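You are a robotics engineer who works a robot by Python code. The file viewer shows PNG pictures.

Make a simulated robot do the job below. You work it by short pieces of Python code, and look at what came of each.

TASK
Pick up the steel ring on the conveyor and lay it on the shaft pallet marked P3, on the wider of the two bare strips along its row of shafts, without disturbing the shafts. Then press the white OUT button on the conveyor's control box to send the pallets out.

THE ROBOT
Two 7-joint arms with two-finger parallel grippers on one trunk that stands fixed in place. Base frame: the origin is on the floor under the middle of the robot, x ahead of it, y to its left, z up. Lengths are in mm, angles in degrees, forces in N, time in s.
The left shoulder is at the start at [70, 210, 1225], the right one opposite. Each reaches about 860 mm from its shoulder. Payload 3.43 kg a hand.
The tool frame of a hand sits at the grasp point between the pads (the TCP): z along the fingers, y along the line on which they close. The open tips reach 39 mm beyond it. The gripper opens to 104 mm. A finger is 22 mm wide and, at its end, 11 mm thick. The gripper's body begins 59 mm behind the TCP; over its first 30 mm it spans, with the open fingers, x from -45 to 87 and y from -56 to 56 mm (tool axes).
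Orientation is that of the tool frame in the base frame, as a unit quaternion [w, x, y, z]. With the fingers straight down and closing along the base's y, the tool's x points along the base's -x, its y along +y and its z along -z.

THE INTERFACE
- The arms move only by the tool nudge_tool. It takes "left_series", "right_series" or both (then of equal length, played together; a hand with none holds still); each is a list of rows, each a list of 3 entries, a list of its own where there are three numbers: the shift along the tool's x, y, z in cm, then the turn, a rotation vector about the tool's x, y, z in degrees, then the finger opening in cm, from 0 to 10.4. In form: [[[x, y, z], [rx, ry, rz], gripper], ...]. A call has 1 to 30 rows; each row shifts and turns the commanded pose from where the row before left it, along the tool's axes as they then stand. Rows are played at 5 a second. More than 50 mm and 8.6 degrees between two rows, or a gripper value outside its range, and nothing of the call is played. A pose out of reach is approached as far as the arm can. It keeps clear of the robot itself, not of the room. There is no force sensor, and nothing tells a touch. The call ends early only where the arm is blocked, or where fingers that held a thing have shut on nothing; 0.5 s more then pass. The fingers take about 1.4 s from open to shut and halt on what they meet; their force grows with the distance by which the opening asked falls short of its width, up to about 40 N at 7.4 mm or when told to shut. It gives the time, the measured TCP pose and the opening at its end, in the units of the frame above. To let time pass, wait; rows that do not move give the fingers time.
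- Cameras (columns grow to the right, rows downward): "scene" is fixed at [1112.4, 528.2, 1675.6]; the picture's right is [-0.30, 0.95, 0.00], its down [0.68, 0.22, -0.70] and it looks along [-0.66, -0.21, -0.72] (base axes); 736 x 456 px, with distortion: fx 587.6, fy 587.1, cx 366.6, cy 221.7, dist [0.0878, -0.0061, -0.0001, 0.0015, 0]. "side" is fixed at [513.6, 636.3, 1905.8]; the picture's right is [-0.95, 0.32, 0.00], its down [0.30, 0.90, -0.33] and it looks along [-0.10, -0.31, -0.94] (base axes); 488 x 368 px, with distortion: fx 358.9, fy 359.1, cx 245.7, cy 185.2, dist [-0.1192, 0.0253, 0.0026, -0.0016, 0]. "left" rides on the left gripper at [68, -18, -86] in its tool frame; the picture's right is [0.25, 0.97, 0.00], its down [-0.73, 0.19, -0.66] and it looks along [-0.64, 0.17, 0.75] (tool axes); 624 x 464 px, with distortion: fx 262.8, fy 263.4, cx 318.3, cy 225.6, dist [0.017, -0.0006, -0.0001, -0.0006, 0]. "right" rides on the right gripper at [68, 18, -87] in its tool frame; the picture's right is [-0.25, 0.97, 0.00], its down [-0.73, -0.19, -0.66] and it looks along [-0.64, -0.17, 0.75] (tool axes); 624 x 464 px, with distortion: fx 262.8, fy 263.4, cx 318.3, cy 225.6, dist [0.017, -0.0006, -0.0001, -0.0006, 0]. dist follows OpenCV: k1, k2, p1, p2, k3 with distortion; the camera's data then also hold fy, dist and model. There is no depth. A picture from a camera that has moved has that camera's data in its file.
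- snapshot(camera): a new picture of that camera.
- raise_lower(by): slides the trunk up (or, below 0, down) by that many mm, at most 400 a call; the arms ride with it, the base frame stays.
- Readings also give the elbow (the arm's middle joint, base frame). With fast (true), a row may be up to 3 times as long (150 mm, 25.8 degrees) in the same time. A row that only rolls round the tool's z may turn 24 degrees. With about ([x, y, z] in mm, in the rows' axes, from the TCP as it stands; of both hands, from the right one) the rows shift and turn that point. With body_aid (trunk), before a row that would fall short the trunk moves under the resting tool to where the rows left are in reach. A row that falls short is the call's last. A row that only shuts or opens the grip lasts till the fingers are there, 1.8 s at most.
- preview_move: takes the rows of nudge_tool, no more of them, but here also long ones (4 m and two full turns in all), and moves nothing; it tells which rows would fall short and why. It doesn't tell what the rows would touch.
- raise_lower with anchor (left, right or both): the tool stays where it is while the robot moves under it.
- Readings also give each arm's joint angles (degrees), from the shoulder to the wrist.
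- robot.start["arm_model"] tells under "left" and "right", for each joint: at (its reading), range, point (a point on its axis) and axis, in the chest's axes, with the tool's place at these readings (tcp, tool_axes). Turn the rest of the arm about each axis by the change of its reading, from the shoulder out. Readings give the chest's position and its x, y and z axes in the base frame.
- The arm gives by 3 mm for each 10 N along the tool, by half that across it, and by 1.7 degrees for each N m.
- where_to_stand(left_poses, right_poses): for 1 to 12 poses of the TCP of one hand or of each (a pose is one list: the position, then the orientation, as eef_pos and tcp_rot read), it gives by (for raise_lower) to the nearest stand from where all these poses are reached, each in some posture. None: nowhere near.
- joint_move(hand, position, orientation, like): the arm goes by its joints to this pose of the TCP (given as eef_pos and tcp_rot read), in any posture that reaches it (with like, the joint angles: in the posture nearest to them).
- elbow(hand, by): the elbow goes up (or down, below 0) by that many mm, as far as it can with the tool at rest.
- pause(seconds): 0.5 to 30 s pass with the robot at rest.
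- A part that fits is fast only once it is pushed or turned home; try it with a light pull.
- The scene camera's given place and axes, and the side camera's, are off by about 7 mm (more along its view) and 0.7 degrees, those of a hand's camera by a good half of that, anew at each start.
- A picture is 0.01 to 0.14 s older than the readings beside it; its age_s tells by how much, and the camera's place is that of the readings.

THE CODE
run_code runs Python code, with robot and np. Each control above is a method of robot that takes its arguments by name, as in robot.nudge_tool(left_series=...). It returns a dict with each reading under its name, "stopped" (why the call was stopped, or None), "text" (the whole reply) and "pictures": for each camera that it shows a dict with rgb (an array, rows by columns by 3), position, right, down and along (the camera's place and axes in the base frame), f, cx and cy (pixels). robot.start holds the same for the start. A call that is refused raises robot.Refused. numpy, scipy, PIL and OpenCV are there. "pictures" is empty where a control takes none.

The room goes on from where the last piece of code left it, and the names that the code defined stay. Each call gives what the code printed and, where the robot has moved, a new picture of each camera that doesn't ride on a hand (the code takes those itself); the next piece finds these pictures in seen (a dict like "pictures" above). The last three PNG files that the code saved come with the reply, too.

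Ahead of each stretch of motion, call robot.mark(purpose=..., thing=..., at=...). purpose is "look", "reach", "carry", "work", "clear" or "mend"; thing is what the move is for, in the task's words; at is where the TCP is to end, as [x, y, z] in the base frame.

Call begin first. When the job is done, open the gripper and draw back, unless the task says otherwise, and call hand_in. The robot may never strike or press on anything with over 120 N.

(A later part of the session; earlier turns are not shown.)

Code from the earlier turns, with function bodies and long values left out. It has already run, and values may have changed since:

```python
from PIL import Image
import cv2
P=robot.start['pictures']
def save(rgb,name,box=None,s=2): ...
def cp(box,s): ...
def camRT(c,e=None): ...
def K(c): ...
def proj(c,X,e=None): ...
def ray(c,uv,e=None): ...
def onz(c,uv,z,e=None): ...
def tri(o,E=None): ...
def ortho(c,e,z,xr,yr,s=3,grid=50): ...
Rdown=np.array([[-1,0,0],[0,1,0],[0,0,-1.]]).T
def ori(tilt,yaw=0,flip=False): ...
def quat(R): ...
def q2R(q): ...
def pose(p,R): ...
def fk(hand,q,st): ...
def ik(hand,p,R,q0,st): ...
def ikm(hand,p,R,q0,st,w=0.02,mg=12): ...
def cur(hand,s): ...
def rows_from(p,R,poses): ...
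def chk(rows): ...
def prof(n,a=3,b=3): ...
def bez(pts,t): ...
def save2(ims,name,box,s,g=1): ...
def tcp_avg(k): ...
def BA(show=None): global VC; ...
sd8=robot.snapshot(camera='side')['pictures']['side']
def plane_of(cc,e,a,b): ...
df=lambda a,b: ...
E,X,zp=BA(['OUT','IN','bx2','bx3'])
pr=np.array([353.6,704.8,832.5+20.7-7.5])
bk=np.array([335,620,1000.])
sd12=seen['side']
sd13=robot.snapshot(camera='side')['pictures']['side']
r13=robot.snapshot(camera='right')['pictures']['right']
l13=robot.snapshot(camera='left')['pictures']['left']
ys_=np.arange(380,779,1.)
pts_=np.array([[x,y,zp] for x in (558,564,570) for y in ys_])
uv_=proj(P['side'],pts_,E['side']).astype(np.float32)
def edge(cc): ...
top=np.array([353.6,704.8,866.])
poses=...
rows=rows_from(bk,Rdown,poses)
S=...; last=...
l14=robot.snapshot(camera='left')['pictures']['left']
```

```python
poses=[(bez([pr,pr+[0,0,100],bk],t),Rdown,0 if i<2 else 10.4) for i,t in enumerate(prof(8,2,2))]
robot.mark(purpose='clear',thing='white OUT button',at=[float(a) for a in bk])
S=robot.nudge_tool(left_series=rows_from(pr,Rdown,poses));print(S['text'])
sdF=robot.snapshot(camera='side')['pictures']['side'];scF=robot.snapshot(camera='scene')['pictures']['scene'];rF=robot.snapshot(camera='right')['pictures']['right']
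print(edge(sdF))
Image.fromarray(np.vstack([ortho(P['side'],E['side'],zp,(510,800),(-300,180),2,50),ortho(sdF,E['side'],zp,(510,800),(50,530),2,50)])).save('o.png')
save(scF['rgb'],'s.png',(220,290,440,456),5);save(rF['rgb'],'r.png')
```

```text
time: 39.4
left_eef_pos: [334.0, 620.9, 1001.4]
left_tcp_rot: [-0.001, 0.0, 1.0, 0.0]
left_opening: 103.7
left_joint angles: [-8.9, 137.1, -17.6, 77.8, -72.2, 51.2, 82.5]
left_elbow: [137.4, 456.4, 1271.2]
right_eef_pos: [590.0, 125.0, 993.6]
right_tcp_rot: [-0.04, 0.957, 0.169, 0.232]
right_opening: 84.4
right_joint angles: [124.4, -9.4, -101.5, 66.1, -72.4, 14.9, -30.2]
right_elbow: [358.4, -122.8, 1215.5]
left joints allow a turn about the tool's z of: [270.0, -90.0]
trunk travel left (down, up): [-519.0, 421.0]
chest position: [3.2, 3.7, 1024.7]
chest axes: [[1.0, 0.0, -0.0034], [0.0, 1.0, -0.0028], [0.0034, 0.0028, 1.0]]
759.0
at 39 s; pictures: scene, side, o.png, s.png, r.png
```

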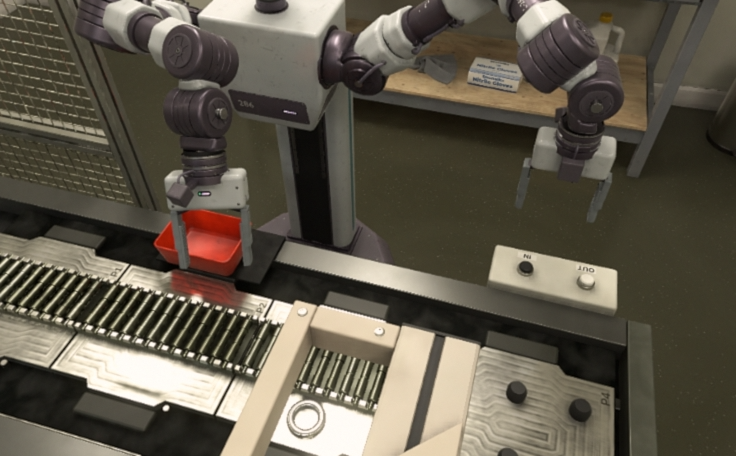

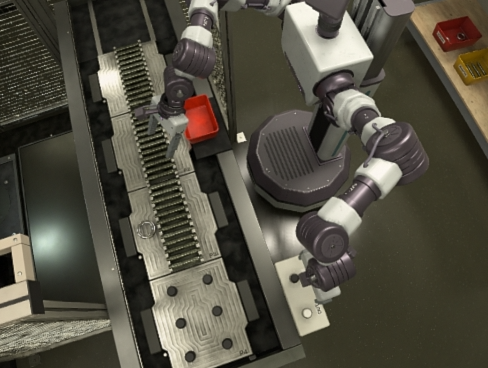

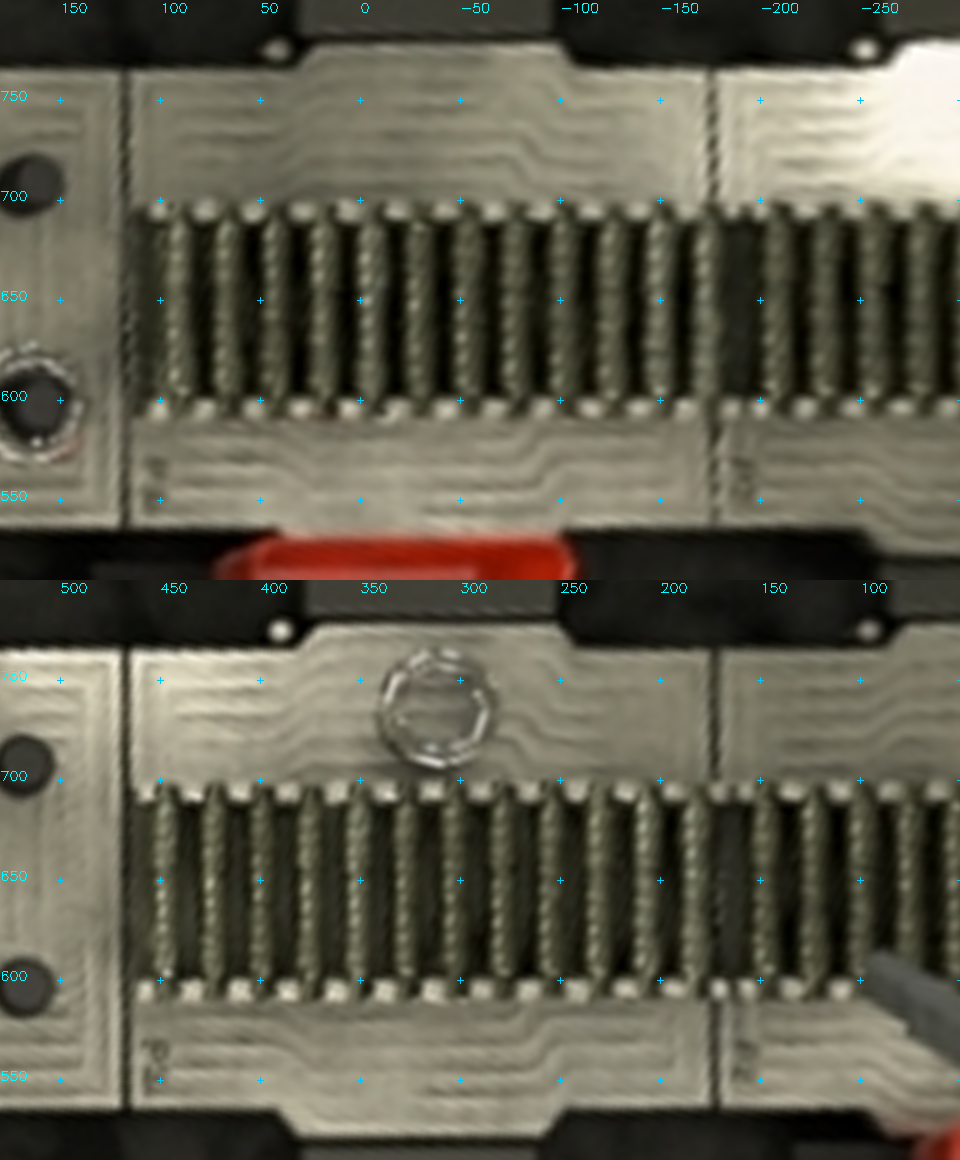

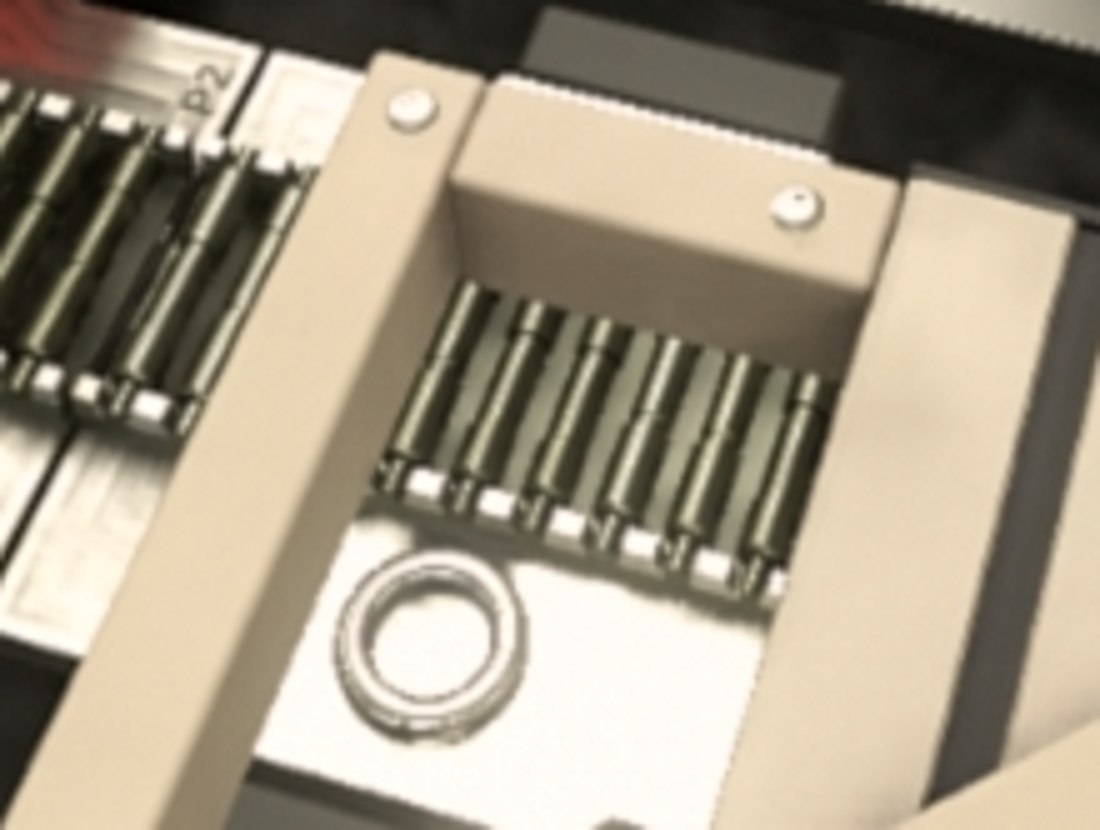

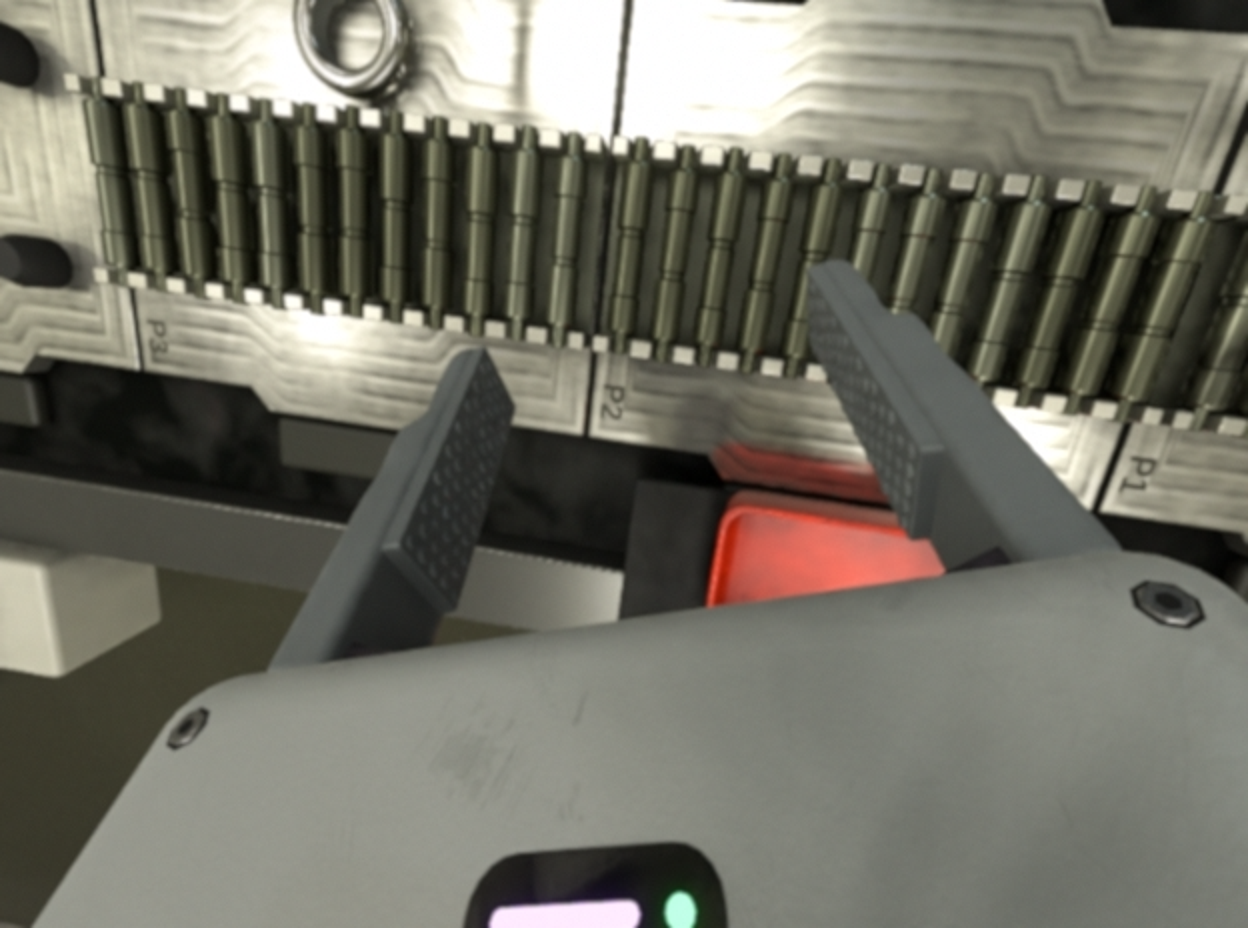

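Request:
hand_in()

```text
Handed in.
```

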